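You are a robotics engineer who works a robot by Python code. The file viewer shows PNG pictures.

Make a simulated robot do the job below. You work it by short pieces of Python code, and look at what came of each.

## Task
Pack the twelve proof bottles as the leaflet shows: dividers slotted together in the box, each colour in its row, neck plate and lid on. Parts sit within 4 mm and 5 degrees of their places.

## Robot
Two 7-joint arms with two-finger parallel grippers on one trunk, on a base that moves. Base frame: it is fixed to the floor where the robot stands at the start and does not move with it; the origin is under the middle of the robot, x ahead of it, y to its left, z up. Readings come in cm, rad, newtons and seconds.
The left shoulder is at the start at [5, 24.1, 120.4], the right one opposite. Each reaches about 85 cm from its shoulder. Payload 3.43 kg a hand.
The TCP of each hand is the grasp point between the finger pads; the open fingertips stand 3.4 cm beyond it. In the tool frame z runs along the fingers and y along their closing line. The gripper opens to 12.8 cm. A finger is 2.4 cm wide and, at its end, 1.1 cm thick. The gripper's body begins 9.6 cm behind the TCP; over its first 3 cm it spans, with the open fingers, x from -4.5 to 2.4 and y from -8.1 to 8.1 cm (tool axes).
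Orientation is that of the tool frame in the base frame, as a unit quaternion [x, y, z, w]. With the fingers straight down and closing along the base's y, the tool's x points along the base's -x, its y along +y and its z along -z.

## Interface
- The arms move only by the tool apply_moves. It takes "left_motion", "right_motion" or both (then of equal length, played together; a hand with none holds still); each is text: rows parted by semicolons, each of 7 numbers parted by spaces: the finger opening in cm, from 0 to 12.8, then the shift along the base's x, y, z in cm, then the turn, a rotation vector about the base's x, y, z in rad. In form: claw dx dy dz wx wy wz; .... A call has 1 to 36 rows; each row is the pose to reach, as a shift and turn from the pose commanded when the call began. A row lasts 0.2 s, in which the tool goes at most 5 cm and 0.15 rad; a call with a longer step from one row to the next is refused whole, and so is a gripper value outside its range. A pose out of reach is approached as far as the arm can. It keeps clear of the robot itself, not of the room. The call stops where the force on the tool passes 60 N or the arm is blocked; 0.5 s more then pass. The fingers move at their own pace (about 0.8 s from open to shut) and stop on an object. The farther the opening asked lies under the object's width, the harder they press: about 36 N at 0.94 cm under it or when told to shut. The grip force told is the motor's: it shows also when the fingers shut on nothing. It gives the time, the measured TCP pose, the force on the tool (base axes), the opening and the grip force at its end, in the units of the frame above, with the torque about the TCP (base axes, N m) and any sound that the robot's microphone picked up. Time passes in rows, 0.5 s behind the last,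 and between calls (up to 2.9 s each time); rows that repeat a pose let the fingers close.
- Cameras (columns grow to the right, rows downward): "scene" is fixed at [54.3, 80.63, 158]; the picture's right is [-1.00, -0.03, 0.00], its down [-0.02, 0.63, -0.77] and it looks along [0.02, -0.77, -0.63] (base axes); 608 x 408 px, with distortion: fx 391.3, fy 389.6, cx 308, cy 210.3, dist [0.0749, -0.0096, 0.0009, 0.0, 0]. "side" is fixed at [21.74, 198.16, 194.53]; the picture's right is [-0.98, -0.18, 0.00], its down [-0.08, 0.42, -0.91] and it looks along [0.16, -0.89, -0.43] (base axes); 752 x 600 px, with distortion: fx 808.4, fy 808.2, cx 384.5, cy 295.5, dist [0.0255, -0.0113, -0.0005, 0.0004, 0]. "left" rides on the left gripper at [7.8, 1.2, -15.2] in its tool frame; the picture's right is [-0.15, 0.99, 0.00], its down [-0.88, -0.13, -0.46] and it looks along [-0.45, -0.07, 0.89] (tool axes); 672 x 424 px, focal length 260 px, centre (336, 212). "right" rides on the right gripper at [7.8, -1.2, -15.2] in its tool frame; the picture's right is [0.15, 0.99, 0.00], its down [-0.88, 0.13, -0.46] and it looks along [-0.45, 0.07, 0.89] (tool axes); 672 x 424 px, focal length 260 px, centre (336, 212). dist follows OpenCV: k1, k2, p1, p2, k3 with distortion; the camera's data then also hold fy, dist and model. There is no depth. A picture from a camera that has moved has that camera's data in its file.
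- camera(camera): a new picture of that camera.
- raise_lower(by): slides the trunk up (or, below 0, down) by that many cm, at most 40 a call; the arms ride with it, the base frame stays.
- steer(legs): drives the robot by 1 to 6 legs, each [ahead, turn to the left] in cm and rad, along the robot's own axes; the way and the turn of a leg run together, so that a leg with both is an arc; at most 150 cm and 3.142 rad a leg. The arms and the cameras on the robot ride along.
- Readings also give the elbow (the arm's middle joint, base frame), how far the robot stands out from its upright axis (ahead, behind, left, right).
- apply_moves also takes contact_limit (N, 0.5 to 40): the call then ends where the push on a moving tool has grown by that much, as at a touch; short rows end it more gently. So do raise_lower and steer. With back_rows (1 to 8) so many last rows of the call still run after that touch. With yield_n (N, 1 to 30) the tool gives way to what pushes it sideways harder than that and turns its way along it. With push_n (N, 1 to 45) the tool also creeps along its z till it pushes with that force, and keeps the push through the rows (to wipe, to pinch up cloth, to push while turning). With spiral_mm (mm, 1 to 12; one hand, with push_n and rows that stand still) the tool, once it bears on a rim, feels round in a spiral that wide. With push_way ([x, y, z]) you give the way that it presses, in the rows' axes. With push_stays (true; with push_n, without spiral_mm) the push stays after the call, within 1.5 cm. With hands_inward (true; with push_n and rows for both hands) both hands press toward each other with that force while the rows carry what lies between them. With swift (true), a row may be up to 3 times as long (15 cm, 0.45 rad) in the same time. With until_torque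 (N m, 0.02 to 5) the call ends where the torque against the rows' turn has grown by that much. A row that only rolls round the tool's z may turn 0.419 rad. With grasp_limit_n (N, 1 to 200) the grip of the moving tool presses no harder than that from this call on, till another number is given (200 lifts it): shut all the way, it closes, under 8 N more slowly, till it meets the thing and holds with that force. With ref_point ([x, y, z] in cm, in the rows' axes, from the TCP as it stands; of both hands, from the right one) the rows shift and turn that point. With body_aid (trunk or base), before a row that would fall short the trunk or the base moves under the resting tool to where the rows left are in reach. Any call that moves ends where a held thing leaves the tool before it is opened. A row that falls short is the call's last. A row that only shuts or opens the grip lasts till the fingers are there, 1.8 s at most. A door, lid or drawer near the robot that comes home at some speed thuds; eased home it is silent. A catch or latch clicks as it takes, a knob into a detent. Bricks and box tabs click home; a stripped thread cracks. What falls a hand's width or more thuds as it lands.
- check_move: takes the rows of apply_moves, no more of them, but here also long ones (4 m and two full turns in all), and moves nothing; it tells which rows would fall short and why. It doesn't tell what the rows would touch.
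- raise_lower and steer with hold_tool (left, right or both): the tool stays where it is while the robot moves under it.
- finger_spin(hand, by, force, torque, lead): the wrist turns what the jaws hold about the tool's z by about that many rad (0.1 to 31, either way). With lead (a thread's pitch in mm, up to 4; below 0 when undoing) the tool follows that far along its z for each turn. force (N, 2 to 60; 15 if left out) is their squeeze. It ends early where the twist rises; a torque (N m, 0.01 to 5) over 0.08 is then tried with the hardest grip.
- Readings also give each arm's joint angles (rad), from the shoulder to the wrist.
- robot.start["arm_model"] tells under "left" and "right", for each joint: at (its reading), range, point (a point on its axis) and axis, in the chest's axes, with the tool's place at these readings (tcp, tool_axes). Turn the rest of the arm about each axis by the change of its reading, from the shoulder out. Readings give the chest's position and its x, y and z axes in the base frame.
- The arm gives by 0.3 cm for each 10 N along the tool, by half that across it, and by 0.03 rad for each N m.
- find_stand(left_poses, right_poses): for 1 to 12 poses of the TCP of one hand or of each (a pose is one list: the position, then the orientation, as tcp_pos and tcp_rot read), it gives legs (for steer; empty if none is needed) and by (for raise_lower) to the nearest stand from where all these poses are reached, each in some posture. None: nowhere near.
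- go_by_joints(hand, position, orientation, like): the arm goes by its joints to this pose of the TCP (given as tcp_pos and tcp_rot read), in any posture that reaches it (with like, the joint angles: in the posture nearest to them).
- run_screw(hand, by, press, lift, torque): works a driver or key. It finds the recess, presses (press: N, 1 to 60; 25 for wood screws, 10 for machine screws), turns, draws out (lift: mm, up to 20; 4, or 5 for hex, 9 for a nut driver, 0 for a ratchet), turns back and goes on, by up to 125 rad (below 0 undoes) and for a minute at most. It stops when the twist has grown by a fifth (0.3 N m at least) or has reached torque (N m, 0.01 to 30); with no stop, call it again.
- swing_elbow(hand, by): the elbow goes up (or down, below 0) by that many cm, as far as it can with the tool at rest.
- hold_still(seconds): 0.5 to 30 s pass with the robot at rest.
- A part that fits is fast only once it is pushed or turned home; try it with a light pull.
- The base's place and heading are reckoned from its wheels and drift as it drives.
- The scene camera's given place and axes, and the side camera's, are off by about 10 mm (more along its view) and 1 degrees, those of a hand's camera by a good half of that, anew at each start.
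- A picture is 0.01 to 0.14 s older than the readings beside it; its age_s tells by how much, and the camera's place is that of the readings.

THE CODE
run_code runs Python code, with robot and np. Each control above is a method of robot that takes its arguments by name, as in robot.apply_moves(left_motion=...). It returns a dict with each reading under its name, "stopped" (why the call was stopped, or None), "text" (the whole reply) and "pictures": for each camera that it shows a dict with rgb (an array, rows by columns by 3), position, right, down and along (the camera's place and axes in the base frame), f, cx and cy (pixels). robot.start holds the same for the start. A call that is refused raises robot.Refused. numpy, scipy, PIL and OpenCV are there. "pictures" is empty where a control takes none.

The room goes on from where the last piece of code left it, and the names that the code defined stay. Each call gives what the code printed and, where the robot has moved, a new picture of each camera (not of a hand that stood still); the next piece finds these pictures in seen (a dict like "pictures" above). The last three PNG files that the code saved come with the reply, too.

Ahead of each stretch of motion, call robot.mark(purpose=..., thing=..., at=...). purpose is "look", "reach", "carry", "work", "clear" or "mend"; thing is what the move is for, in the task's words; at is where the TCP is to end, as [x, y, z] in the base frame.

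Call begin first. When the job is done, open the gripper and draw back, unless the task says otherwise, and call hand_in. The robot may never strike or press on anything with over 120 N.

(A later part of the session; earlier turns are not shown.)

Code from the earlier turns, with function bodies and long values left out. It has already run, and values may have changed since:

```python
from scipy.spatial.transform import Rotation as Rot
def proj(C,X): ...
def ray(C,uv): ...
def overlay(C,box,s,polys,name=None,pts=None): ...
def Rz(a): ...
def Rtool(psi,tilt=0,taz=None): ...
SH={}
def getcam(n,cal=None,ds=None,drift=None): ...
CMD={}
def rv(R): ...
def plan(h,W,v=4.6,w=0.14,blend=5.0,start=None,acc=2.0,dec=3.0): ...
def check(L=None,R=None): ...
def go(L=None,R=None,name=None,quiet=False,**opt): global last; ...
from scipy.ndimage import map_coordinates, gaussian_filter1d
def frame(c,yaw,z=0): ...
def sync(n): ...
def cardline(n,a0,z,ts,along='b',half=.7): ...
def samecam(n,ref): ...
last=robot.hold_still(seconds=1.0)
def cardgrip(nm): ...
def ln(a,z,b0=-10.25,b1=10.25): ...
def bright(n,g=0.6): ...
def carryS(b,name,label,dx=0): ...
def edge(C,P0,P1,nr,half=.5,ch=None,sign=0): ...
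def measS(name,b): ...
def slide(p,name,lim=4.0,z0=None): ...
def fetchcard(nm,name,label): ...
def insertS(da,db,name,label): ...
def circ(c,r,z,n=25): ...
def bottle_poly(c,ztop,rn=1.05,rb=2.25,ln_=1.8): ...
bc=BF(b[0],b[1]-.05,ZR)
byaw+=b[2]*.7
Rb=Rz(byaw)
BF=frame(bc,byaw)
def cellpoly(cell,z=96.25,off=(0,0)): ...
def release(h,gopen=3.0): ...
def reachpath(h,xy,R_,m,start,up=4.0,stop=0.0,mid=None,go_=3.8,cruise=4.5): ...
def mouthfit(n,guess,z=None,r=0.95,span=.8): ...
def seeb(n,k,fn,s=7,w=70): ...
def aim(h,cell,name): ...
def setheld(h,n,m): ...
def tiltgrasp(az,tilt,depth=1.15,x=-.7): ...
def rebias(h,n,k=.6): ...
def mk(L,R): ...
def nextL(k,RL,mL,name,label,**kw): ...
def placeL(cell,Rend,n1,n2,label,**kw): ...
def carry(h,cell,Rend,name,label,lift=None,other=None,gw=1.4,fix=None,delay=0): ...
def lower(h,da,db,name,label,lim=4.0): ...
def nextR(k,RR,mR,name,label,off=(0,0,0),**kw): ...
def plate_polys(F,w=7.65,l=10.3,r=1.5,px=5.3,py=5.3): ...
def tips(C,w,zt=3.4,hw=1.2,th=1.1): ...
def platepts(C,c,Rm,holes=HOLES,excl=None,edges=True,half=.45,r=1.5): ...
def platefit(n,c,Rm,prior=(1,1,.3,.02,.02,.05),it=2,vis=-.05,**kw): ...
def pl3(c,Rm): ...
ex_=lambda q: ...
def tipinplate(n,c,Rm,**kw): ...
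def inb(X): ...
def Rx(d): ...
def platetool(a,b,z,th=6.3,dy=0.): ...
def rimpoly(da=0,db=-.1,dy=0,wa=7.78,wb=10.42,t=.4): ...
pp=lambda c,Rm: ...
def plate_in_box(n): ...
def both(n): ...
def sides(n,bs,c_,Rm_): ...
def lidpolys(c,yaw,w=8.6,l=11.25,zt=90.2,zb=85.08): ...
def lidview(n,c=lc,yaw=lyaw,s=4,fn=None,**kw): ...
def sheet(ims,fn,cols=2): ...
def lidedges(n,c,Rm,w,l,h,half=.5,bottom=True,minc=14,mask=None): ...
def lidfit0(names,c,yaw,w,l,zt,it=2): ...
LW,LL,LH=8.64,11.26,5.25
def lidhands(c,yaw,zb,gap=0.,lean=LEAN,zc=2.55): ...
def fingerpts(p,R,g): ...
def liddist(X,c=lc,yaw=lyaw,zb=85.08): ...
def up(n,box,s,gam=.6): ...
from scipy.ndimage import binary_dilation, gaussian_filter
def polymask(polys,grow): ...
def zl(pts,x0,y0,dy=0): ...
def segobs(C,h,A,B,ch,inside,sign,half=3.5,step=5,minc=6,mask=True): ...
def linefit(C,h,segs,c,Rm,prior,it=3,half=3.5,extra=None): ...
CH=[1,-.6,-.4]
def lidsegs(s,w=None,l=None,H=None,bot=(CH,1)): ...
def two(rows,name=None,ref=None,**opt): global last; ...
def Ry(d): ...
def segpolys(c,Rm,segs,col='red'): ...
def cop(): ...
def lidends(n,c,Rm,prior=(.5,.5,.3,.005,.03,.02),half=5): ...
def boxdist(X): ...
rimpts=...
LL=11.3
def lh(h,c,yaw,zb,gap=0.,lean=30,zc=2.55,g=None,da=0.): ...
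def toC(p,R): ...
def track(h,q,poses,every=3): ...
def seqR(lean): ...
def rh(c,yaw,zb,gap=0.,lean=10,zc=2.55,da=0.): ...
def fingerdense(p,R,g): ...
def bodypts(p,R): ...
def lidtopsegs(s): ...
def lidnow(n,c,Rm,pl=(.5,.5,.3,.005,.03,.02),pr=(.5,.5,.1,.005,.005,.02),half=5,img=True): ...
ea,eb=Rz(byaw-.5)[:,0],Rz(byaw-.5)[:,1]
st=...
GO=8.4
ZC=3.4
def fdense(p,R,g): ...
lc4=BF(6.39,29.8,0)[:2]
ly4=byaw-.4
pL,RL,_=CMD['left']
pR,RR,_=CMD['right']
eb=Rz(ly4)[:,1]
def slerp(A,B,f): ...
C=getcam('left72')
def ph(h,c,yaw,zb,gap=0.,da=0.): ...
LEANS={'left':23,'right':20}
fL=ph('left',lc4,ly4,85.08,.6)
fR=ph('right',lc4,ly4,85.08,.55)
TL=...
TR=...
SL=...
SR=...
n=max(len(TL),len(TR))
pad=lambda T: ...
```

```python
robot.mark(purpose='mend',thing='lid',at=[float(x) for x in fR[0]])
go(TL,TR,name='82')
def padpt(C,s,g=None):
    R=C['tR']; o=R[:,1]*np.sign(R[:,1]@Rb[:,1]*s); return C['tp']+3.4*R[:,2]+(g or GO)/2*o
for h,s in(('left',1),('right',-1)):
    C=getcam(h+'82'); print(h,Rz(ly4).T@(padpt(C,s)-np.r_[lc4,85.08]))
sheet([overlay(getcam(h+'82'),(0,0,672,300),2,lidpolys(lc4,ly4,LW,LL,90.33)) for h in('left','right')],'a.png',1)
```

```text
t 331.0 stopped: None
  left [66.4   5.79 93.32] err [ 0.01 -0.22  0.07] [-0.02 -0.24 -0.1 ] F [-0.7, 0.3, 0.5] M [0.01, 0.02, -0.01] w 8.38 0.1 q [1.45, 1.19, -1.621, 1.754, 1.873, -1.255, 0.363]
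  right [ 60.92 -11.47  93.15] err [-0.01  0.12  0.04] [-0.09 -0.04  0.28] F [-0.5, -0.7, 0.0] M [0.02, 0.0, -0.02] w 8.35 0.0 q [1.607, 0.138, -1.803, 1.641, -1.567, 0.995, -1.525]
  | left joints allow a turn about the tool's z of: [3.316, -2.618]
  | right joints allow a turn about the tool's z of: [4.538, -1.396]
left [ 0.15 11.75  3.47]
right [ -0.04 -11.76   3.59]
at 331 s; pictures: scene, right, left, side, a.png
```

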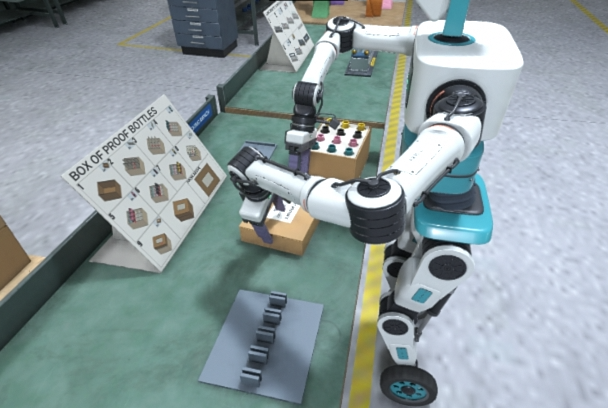

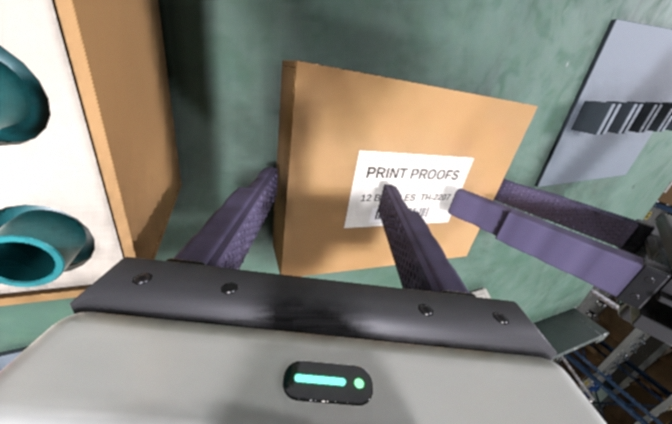

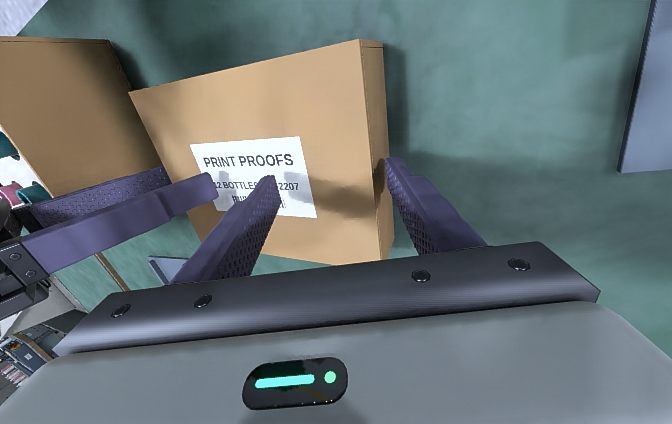

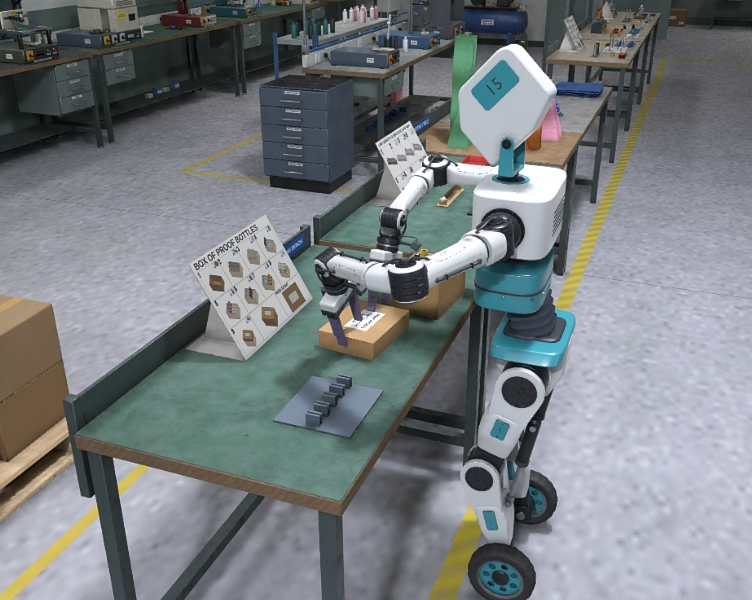

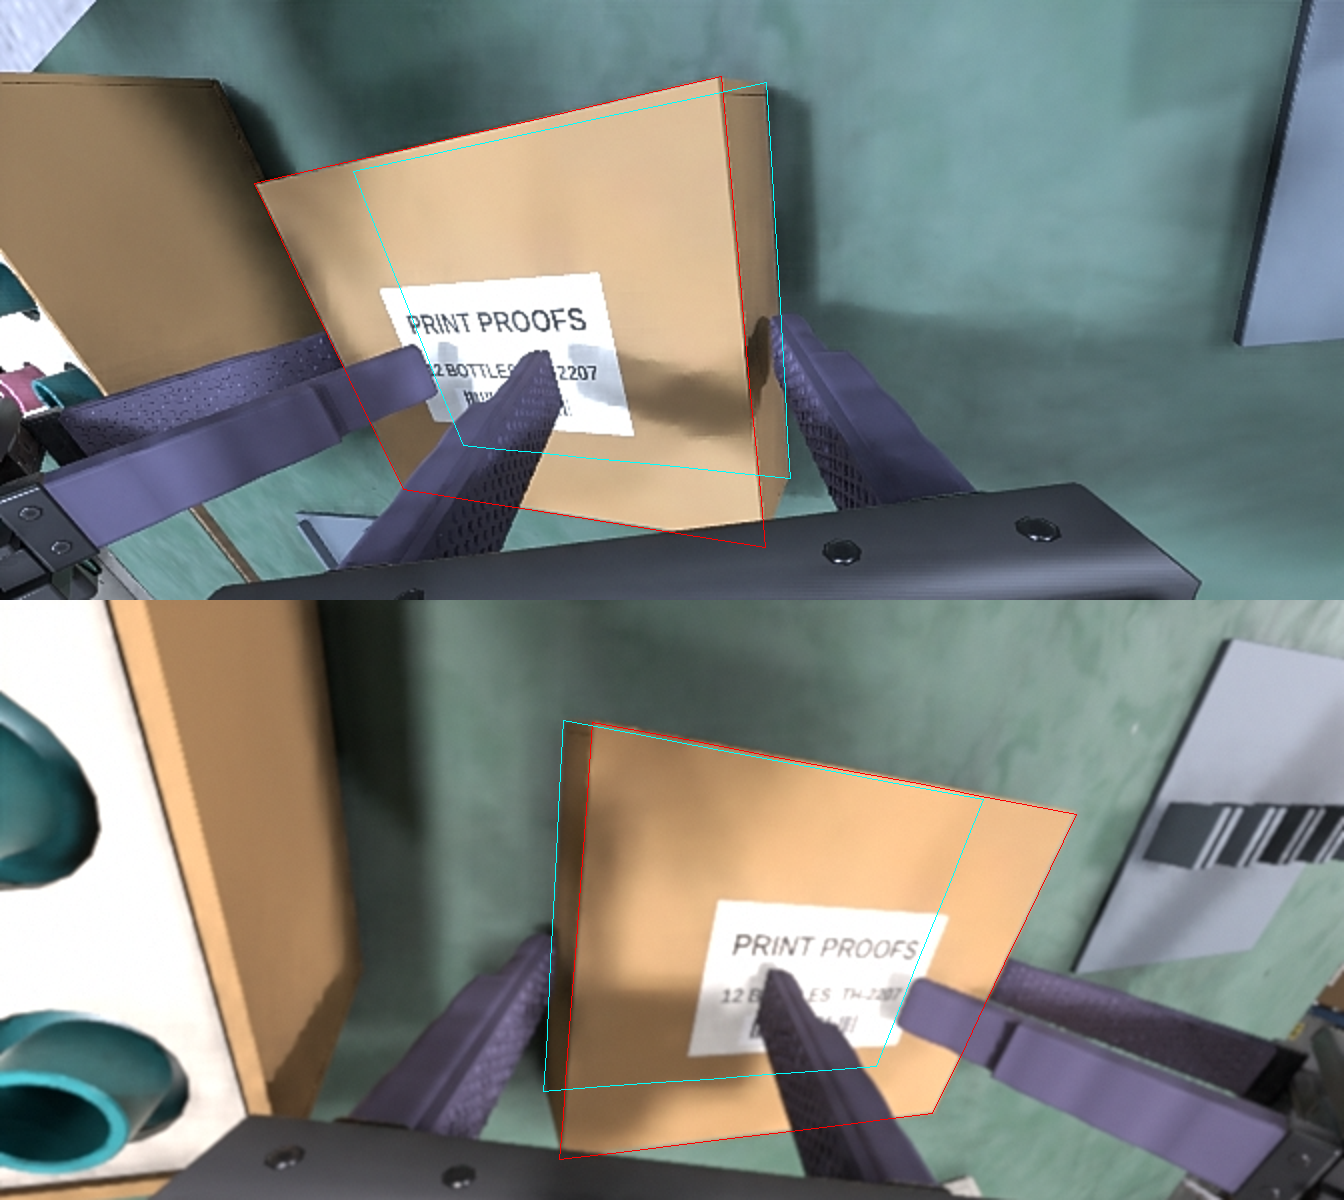

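```python
pL,RL,_=CMD['left']; pR,RR,_=CMD['right']; ea,eb=Rz(ly4)[:,0],Rz(ly4)[:,1]
robot.mark(purpose='reach',thing='lid',at=[float(x) for x in pR+eb*1.1])
st=[(.4,0),(.8,0),(1.1,0),(1.1,0),(1.1,.15),(1.1,.3),(1.1,.3),(1.1,.3),(1.1,.3)]
go([(pL-ea*.1-eb*i-[0,0,z],RL,GO) for i,z in st],[(pR+eb*i-[0,0,z],RR,GO) for i,z in st],name='83')
cop()
for h,s in(('left',1),('right',-1)):
    C=getcam(h+'83'); print(h,Rz(ly4).T@(padpt(C,s,last[h+'_gripper_width'])-np.r_[lc4,85.08]))
```

```text
t 332.8 stopped: None
  left [66.09  5.41 93.31] err [0.12 0.42 0.36] [ 1.18 -0.85  0.1 ] F [4.2, 9.0, 4.5] M [0.55, -0.2, -0.06] w 8.49 3.6 q [1.45, 1.183, -1.621, 1.782, 1.838, -1.248, 0.408]
  right [ 61.21 -10.87  93.11] err [-0.05 -0.33  0.3 ] [-1.43  0.44  0.09] F [-2.4, -9.6, 6.6] M [-0.6, 0.2, -0.02] w 8.47 3.6 q [1.606, 0.094, -1.799, 1.592, -1.552, 1.023, -1.529]
  | left joints allow a turn about the tool's z of: [3.316, -2.618]
  | right joints allow a turn about the tool's z of: [4.538, -1.396]
left Fa 1.4 Fb 9.8 Fz 4.5 centre of pressure a -0.6 Mb -0.03
right Fa 0.5 Fb -9.9 Fz 6.6 centre of pressure a 0.2 Mb 0.02
left [-0.07 11.37  3.46]
right [  0.04 -11.12   3.59]
at 333 s; pictures: scene, right, left, side
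```

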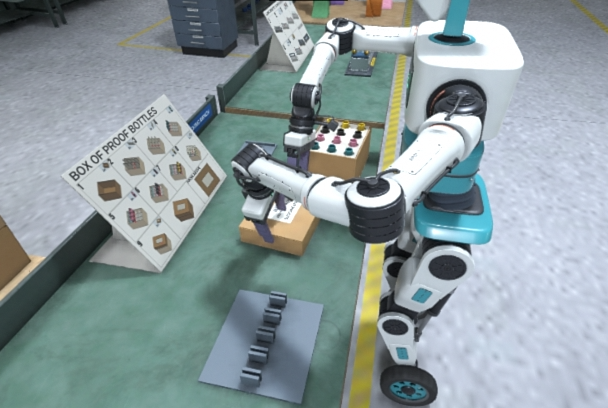

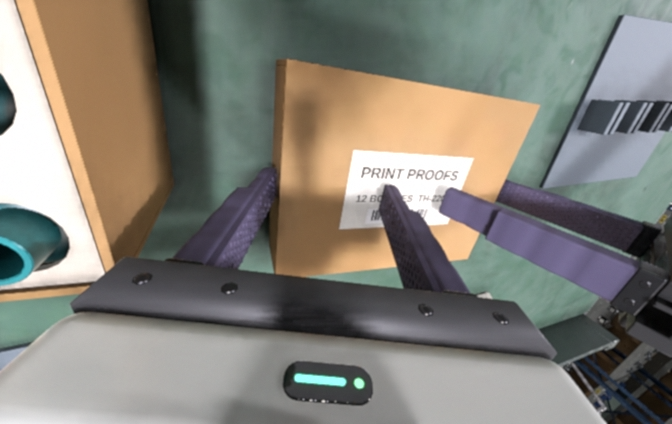

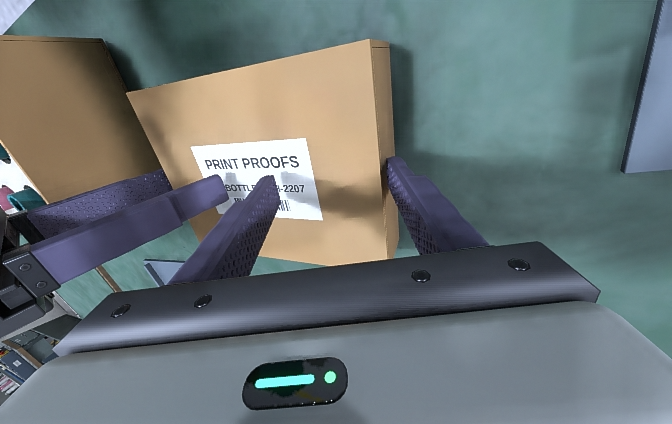

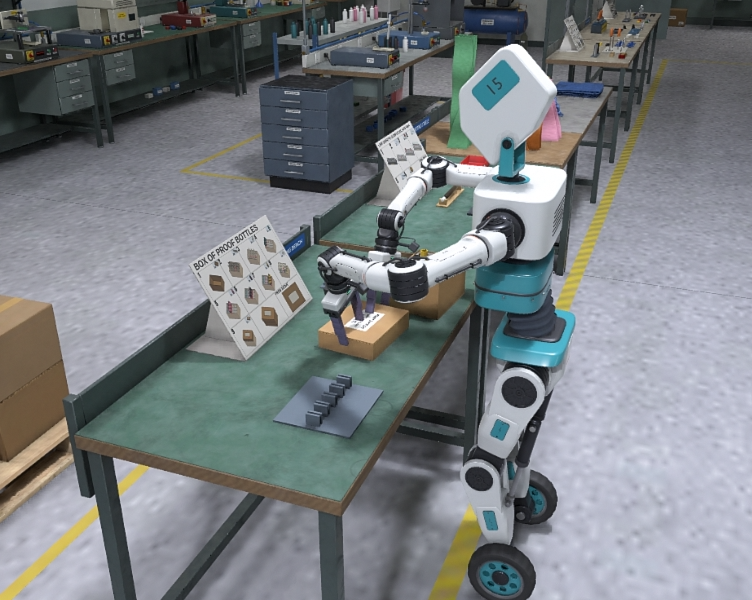

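```python
pL,RL,_=CMD['left']; pR,RR,_=CMD['right']
robot.mark(purpose='carry',thing='lid',at=[float(x) for x in ph('right',bc,byaw,93.2)[0]])
st=[(.25,.15),(.5,.3),(.5,.7),(.5,1.4),(.5,2.2),(.5,2.9),(.5,3.3)]
go([(pL-eb*i+[0,0,z],RL,GO) for i,z in st],[(pR+eb*i+[0,0,z],RR,GO) for i,z in st],name='84')
cop()
def mk_mask(n):
    a=SH[n]['pic']['rgb'].astype(int); h=SH[n]['cam']
    m=(a[...,2]>a[...,1]+5)&(a[...,2]>a[...,0]+2)&(a.sum(2)<560)
    from scipy.ndimage import binary_opening
    m=binary_opening(m,iterations=1)
    body=polymask([[(0,372),(95,290),(545,241),(672,290),(672,424),(0,424)]] if h=='left' else [[(0,340),(128,258),(520,302),(672,400),(672,424),(0,424)]],1)
    return binary_dilation(m,iterations=2)|body
GM={h:mk_mask(h+'84') for h in('left','right')}
def lidsegs2(s):
    m=(0,0,LH); e=(0,s*LL,LH/2)
    return [((-LW,-LL,LH),(-LW,LL,LH),m,CH,1,'near'),((LW,-LL,LH),(LW,LL,LH),m,CH,1,'far'),((-LW,-s*LL,LH),(LW,-s*LL,LH),m,CH,1,'other'),
            ((-LW,s*LL,LH),(LW,s*LL,LH),m,[1,0,0],1,'top'),((-LW,s*LL,0),(LW,s*LL,0),e,CH,1,'bot'),((-LW,s*LL,0),(-LW,s*LL,LH),e,CH,1,'v')]
def lidnow2(n,c,Rm,half=5,prior=(.5,.5,.5,.03,.03,.03)):
    out={}; ims=[]
    for h,s in(('left',1),('right',-1)):
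        C=getcam(h+n); c_,Rm_,st,obs=linefit(C,h,lidsegs2(s),c,Rm,prior,half=half); out[h]=(c_,Rm_,C)
        print(h,'centre',inb(c_)[:2],round(c_[2],2),np.degrees(rv(Rb.T@Rm_)),st,'pad in lid',Rm_.T@(padpt(C,s,8.55)-c_))
        ims.append(overlay(C,(100,0,560,300),2.5,segpolys(c_,Rm_,lidsegs2(s))))
    sheet(ims,'a.png',1); return out
o=lidnow2('83',np.r_[lc4,85.08],Rz(ly4))
o=lidnow2('84',np.r_[lc4,88.0],Rz(ly4))
```

```text
t 334.7 stopped: None
  left [66.03  5.12 96.1 ] err [ 0.21  0.61 -0.15] [ 1.77 -0.89  0.32] F [5.0, 16.5, -0.5] M [0.71, -0.26, -0.01] w 8.61 8.2 q [1.496, 1.19, -1.585, 1.81, 1.848, -1.319, 0.457]
  right [ 61.15 -10.83  96.06] err [-0.26 -0.77 -0.05] [-2.31  0.8   0.12] F [-5.1, -15.5, 0.0] M [-0.77, 0.23, 0.1] w 8.58 8.2 q [1.653, 0.093, -1.756, 1.595, -1.499, 1.084, -1.536]
  | left joints allow a turn about the tool's z of: [3.491, -2.618]
  | right joints allow a turn about the tool's z of: [5.061, -1.396]
left Fa -0.0 Fb 17.2 Fz -0.5 centre of pressure a -0.1 Mb -0.04
right Fa -0.3 Fb -16.3 Fz 0.0 centre of pressure a -0.6 Mb -0.01
left centre [ 6.29 29.88] 85.06 [ 0.23  0.08 -0.22] {'near': (49, -0.0), 'far': (10, -0.1), 'other': (19, -0.01), 'top': (43, 0.0), 'bot': (26, 0.01), 'v': (1, -0.6)} pad in lid [ 0.05 11.33  3.42]
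right centre [ 6.43 30.02] 85.1 [ 0.15 -0.47 -0.23] {'near': (51, 0.0), 'far': (19, 0.11), 'other': (20, -0.08), 'top': (42, 0.01), 'bot': (26, -0.01), 'v': (1, -0.21)} pad in lid [ -0.   -11.37   3.59]
left centre [ 6.29 29.73] 87.93 [0.08 0.19 0.1 ] {'near': (50, -0.01), 'far': (9, 0.01), 'other': (18, 0.01), 'top': (43, 0.0), 'bot': (25, -0.01), 'v': (1, -0.61)} pad in lid [ 0.05 11.26  3.44]
right centre [ 6.23 29.83] 87.98 [-0.14 -0.14  0.06] {'near': (51, -0.0), 'far': (19, 0.02), 'other': (19, -0.1), 'top': (37, -0.01), 'bot': (26, 0.01), 'v': (1, -0.5)} pad in lid [ -0.01 -11.3    3.59]
at 335 s; pictures: scene, right, left, side, a.png
```

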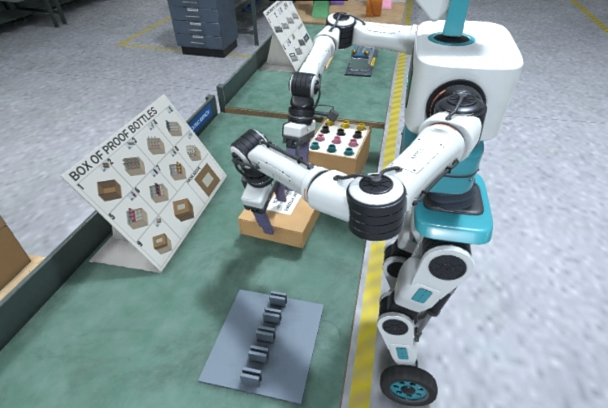

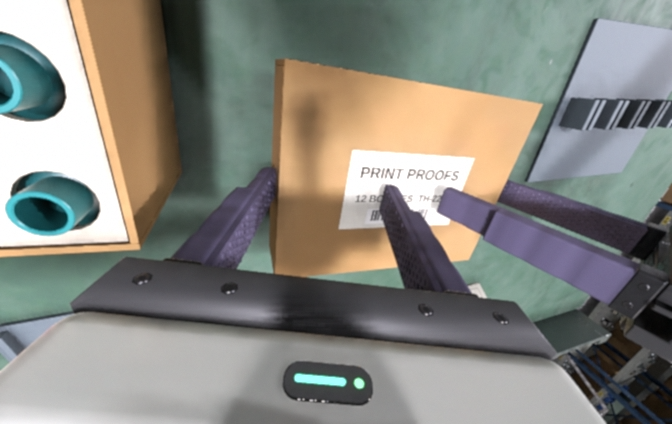

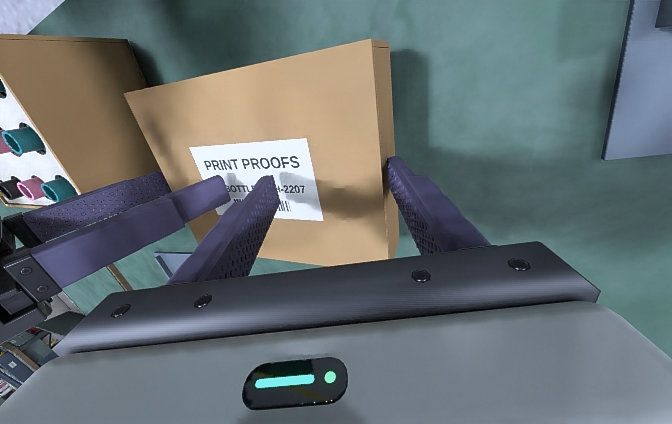

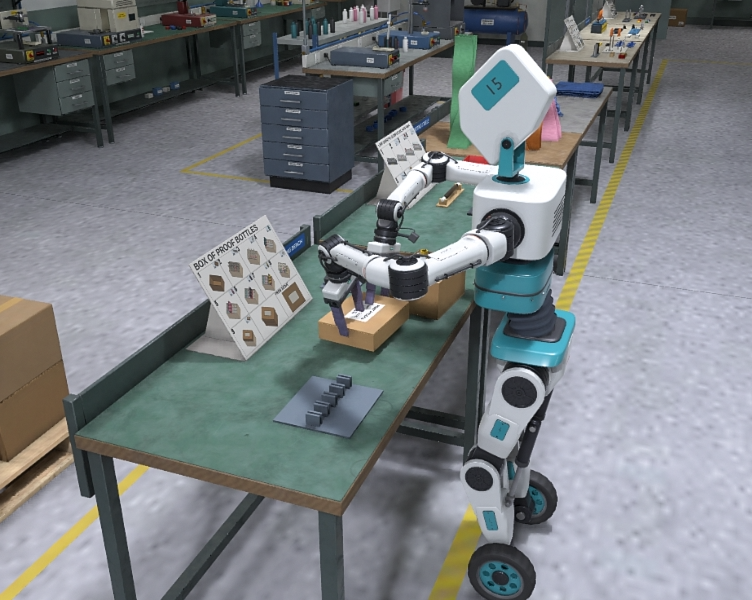

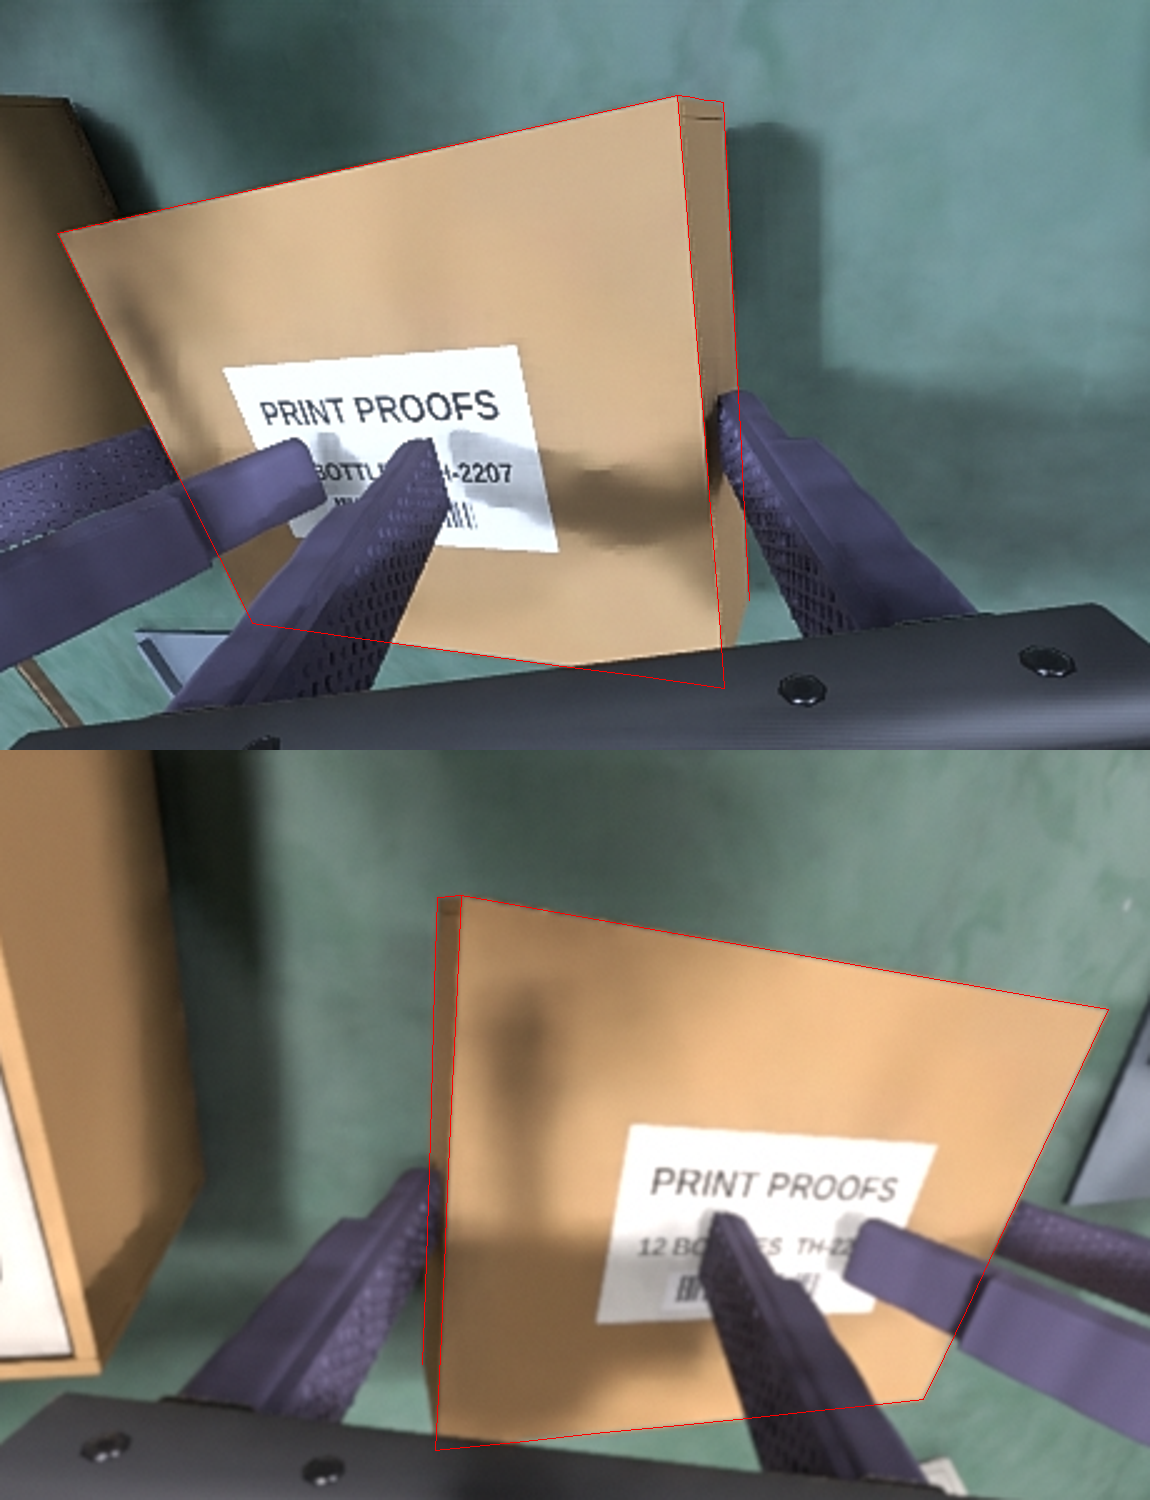

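```python
def lidmove(W,c0,blend=2.5,acc=2,dec=2,sq=0.):
    """W: [(shifted lid centre, yaw change deg, speed)], rigid motion of both commanded poses about lid centre c0"""
    P_=plan('right',[(np.array(p,float),Rz(y),None,v) for p,y,v in W],blend=blend,start=(c0,np.eye(3),GO),acc=acc,dec=dec)
    out=[]
    for h,s in(('left',1),('right',-1)):
        p0,R0_,_=CMD[h]; out.append([(c+Q@(p0-c0)-s*sq*min(1,(i+1)/3)*(Q@Rb[:,1]),Q@R0_,GO) for i,(c,Q,_) in enumerate(P_)])
    return out[0],out[1],P_
c0=BF(6.26,29.78,87.95)
TL,TR,P_=lidmove([(BF(5.9,29.0,96.),0,1.1),(BF(5.0,24.5,100.0),0,1.1)],c0)
print(len(TL),check(TL,TR),[round(boxdist(p+rimpts@Rb.T),1) for p,R,g in P_],min(boxdist(fdense(*r)) for r in TR),min(boxdist(bodypts(*r[:2])) for r in TR))
go(TL,TR,name='85'); cop()
o=lidnow2('85',BF(5,24.5,100),Rb)
```

```text
15 every row is in reach [np.float64(7.6), np.float64(7.6), np.float64(7.5), np.float64(7.4), np.float64(7.3), np.float64(7.2), np.float64(7.0), np.float64(6.7), np.float64(6.2), np.float64(5.5), np.float64(4.9), np.float64(4.3), np.float64(3.9), np.float64(3.8), np.float64(3.8)] 4.051765930868821 4.885596927180864
t 338.0 stopped: None
  left [ 63.3    0.52 108.18] err [ 0.21  0.7  -0.12] [ 1.78 -0.8   0.19] F [4.0, 16.7, 0.1] M [0.77, -0.24, 0.0] w 8.61 8.1 q [1.74, 1.112, -1.491, 1.899, 1.997, -1.525, 0.712]
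  right [ 58.41 -15.48 108.34] err [-0.26 -0.73  0.18] [-2.21  0.67  0.11] F [-5.0, -16.3, 0.0] M [-0.73, 0.23, 0.03] w 8.58 8.5 q [1.859, 0.276, -1.588, 1.768, -1.299, 1.269, -1.534]
  | left joints allow a turn about the tool's z of: [3.665, -2.269]
  | right joints allow a turn about the tool's z of: [5.585, -1.396]
left Fa -1.1 Fb 17.1 Fz 0.1 centre of pressure a 0.0 Mb -0.00
right Fa -0.0 Fb -17.0 Fz 0.0 centre of pressure a -0.2 Mb 0.01
left centre [ 5.07 24.54] 100.03 [-0.1   0.04 -0.15] {'near': (48, 0.0), 'far': (9, -0.0), 'other': (19, -0.01), 'top': (43, -0.01), 'bot': (26, 0.01), 'v': (1, -0.58)} pad in lid [ 0.06 11.27  3.47]
right centre [ 5.1  24.48] 100.13 [-0.36  0.17 -0.2 ] {'near': (51, 0.0), 'far': (19, 0.0), 'other': (19, 0.02), 'top': (38, -0.0), 'bot': (26, 0.1), 'v': (1, -0.49)} pad in lid [  0.   -11.3    3.61]
at 338 s; pictures: scene, right, left, side, a.png
```

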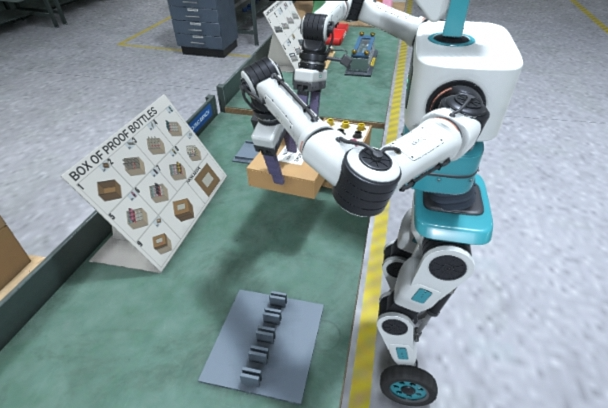

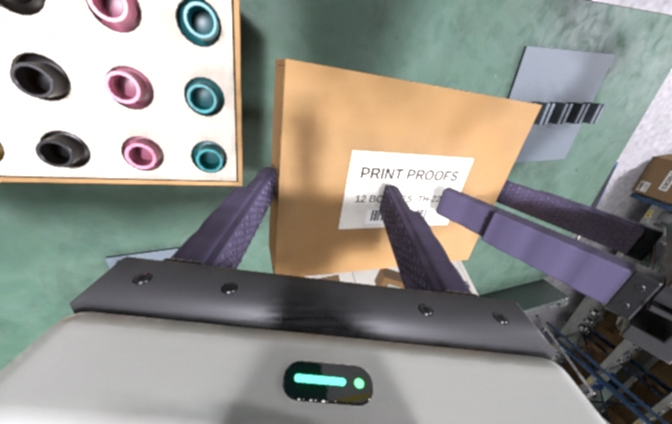

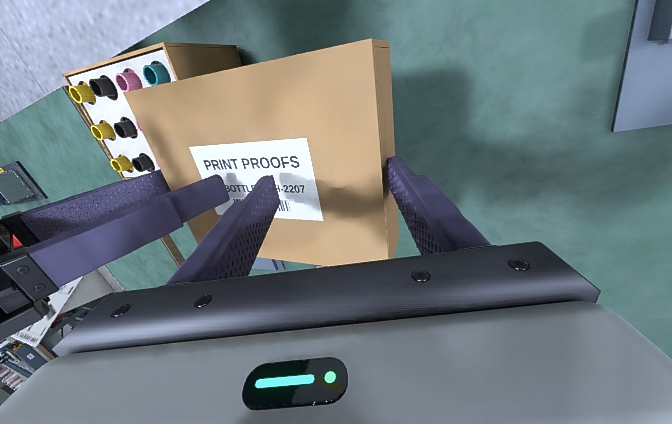

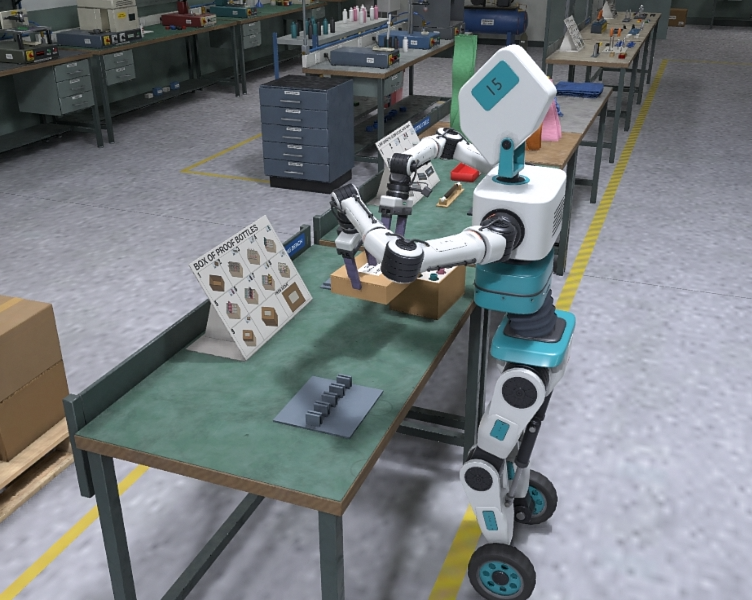

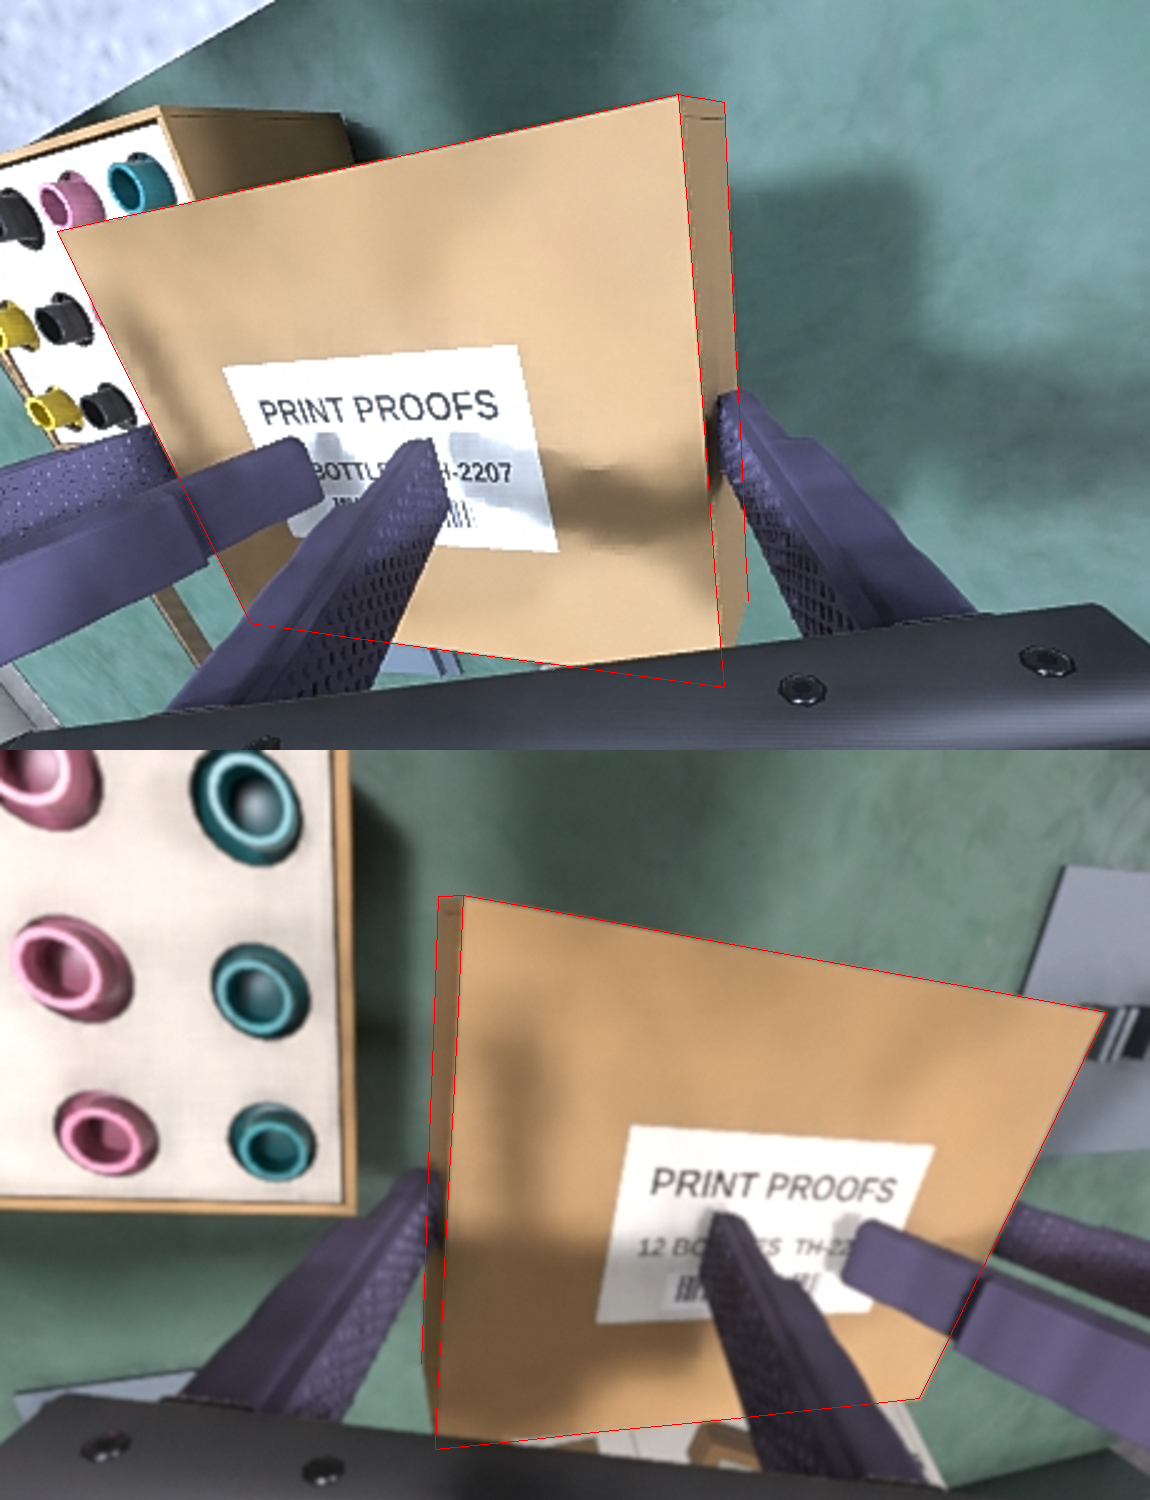

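```python
c0=BF(5.08,24.51,100.08)
TL,TR,P_=lidmove([(BF(0,-.1,100.),.1,1.1),(BF(0,-.1,97.7),.1,.7)],c0,blend=1.)
print(len(TL),check(TL,TR),min(round(boxdist(p+rimpts@Rb.T),1) for p,R,g in P_))
go(TL,TR,name='86'); cop()
o=lidnow2('86',BF(0,-.1,97.7),Rb)
```

```text
28 every row is in reach 0.8
t 343.9 stopped: None
  left [ 51.43 -21.43 105.82] err [ 0.34  0.83 -0.1 ] [ 2.26 -0.81 -0.15] F [5.8, 17.7, -1.3] M [0.84, -0.26, -0.04] w 8.6 9.1 q [1.782, 0.504, -1.564, 2.073, 1.827, -1.22, 1.447]
  right [ 46.45 -37.33 105.76] err [-0.25 -0.49 -0.02] [-2.2   0.78  0.03] F [-6.0, -18.5, -0.1] M [-0.84, 0.26, 0.02] w 8.6 9.4 q [1.838, 1.166, -1.574, 2.368, -1.248, 1.363, -1.815]
  | left joints allow a turn about the tool's z of: [4.363, -2.269]
  | right joints allow a turn about the tool's z of: [4.887, -1.222]
left Fa 0.2 Fb 18.6 Fz -1.3 centre of pressure a -0.2 Mb 0.00
right Fa -0.2 Fb -19.4 Fz -0.1 centre of pressure a -0.1 Mb -0.00
left centre [-0.    0.07] 97.68 [-0.22  0.22 -0.31] {'near': (50, 0.0), 'far': (9, -0.0), 'other': (19, -0.0), 'top': (43, 0.01), 'bot': (6, -0.04), 'v': (1, -0.39)} pad in lid [ 0.05 11.27  3.49]
right centre [-0.46 -0.71] 98.59 [-5.65  4.61 -0.27] {'near': (51, 0.03), 'far': (14, -1.45), 'other': (21, 1.1), 'top': (36, -0.42), 'bot': (20, 0.51), 'v': (1, -1.65)} pad in lid [  0.23 -10.6    1.74]
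at 344 s; pictures: scene, right, left, side, a.png
```

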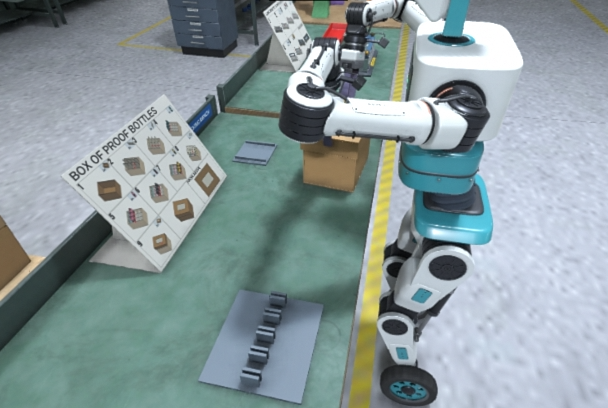

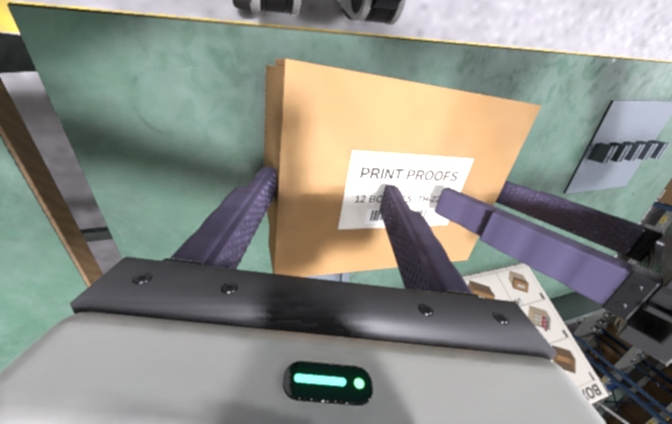

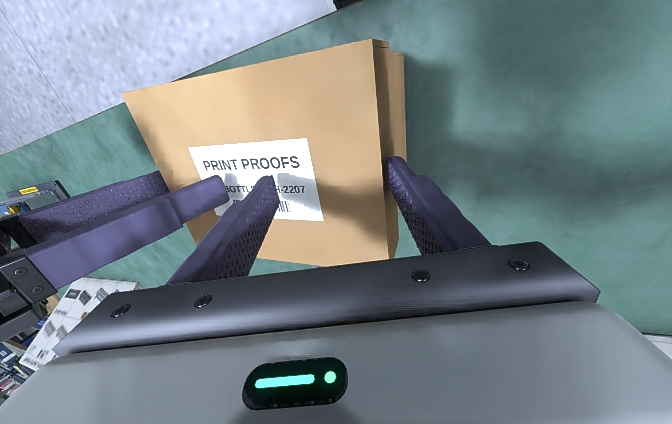

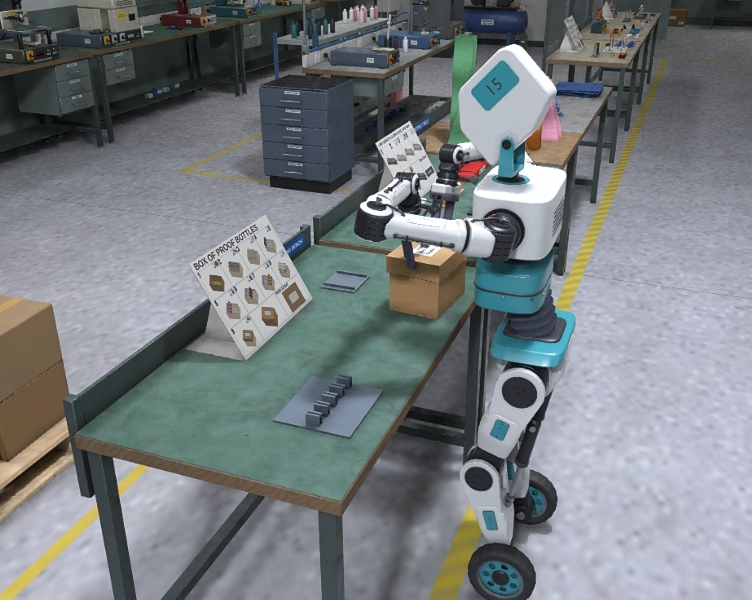

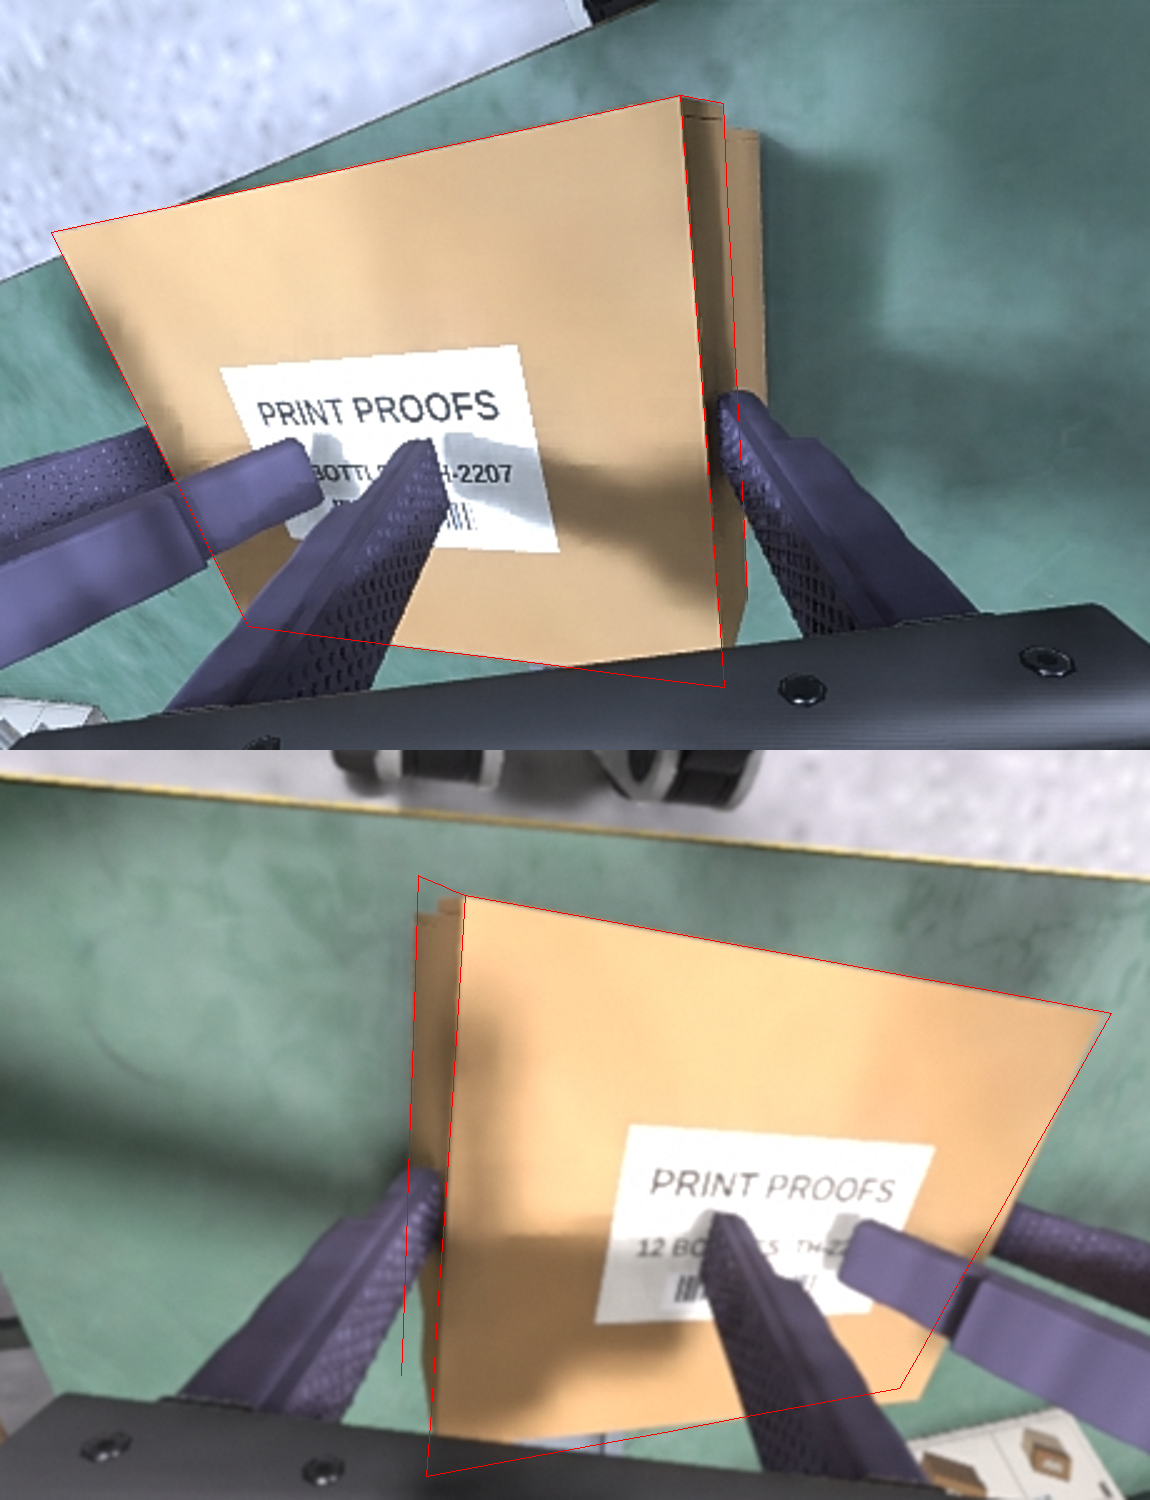

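```python
BW,BL=8.17,10.83
def boxsegs(s):
    e=(0,s*BL,3)
    return [((-BW,s*BL,0),(BW,s*BL,0),(0,0,0),CH,1,'bot')]
def corner_edge(C,A,B,inside,n=9,half=3.):
    """offset (px, outward) of a short edge"""
    a,b,i_=proj(C,np.array([A,B,inside])); t=(b-a)/np.linalg.norm(b-a); nn=np.array([-t[1],t[0]]); nn=nn if nn@(i_-a)<0 else -nn
    o=np.arange(-half,half+1e-9,.05); Q=a+(b-a)*np.linspace(0,1,n)[:,None,None]+nn*o[None,:,None]
    img=C['rgb'].astype(float)@np.array([1,-1,0.]); I=map_coordinates(img,[Q[...,1]-.5,Q[...,0]-.5],order=3).mean(0)
    lo,hi=I[-15:].mean(),I[:15].mean(); k=np.where(I>(lo+hi)/2)[0].max(); return o[k],nn
def align(n,c,Rm,img=True):
    res={}; ims=[]
    for h,s in(('left',1),('right',-1)):
        C=getcam(h+n); segs=lidsegs2(s)[:4]
        c_,Rm_,st,obs=linefit(C,h,segs,c,Rm,(.5,.5,.5,.03,.03,.03),half=3.5)
        b_,Rb_,st2,obs=linefit(C,h,boxsegs(s),BF(0,-.1,85.08),Rb,(.001,.5,.001,1e-4,1e-4,1e-4),half=3)
        # near vertical edges of box and lid
        P=lambda z:b_+Rb_@np.array([-BW,s*BL,z]); off,nn=corner_edge(C,P(.8),P(4.5),b_+Rb_@[0,s*BL,2]); sc=(proj(C,P(2.5)-Rb[:,0])[0]-proj(C,P(2.5))[0])@nn; ba=-off/sc
        Pl=lambda z:c_+Rm_@np.array([-LW,s*LL,z]); off2,nn=corner_edge(C,Pl(.8),Pl(4.),c_+Rm_@[0,s*LL,2]); sc=(proj(C,Pl(2.5)-Rb[:,0])[0]-proj(C,Pl(2.5))[0])@nn; la=-off2/sc
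        e=c_+Rm_@[0,s*LL,0]; le=inb(e); be=inb(b_)
        print(h,'lid centre',inb(c_)[:2],round(c_[2],2),np.degrees(rv(Rb.T@Rm_)),'| lid end a %.2f (edge %+.2f) b %.2f z %.2f | box a %.2f b %.2f | da %.2f db %.2f'%(le[0],la,le[1]-s*LL,e[2],ba,be[1],le[0]-ba,le[1]-s*LL-be[1]),st2,'pad',Rm_.T@(padpt(C,s,8.6)-c_))
        res[h]=(c_,Rm_,le[0]-ba,le[1]-s*LL-be[1],e[2])
        if img:
            u=proj(C,Pl(0))[0].astype(int); b2=b_+Rb[:,0]*ba
            pol=segpolys(c_,Rm_,lidsegs2(s))+[([b2+Rb@np.array(q) for q in[(BW,s*BL,0),(-BW,s*BL,0),(-BW,s*BL,11.92),(BW,s*BL,11.92)]],'cyan')]
            ims.append(overlay(C,(u[0]-30,u[1]-15,u[0]+30,u[1]+45),11,pol))
    if img: sheet(ims,'a.png',2)
    return res
res=align('86',BF(0,.07,97.68),Rb)
```

```text
left lid centre [-0.01  0.08] 97.69 [-0.17  0.27 -0.31] | lid end a 0.06 (edge +0.03) b 0.08 z 97.65 | box a 0.03 b -0.18 | da 0.02 db 0.26 {'bot': (20, -0.0)} pad [ 0.05 11.29  3.46]
right lid centre [-0.04  0.16] 97.69 [-0.45 -0.08 -0.31] | lid end a -0.10 (edge +0.02) b 0.16 z 97.78 | box a -0.09 b -0.01 | da -0.01 db 0.16 {'bot': (19, 0.0)} pad [  0.01 -11.3    3.56]
at 344 s; pictures: a.png
```

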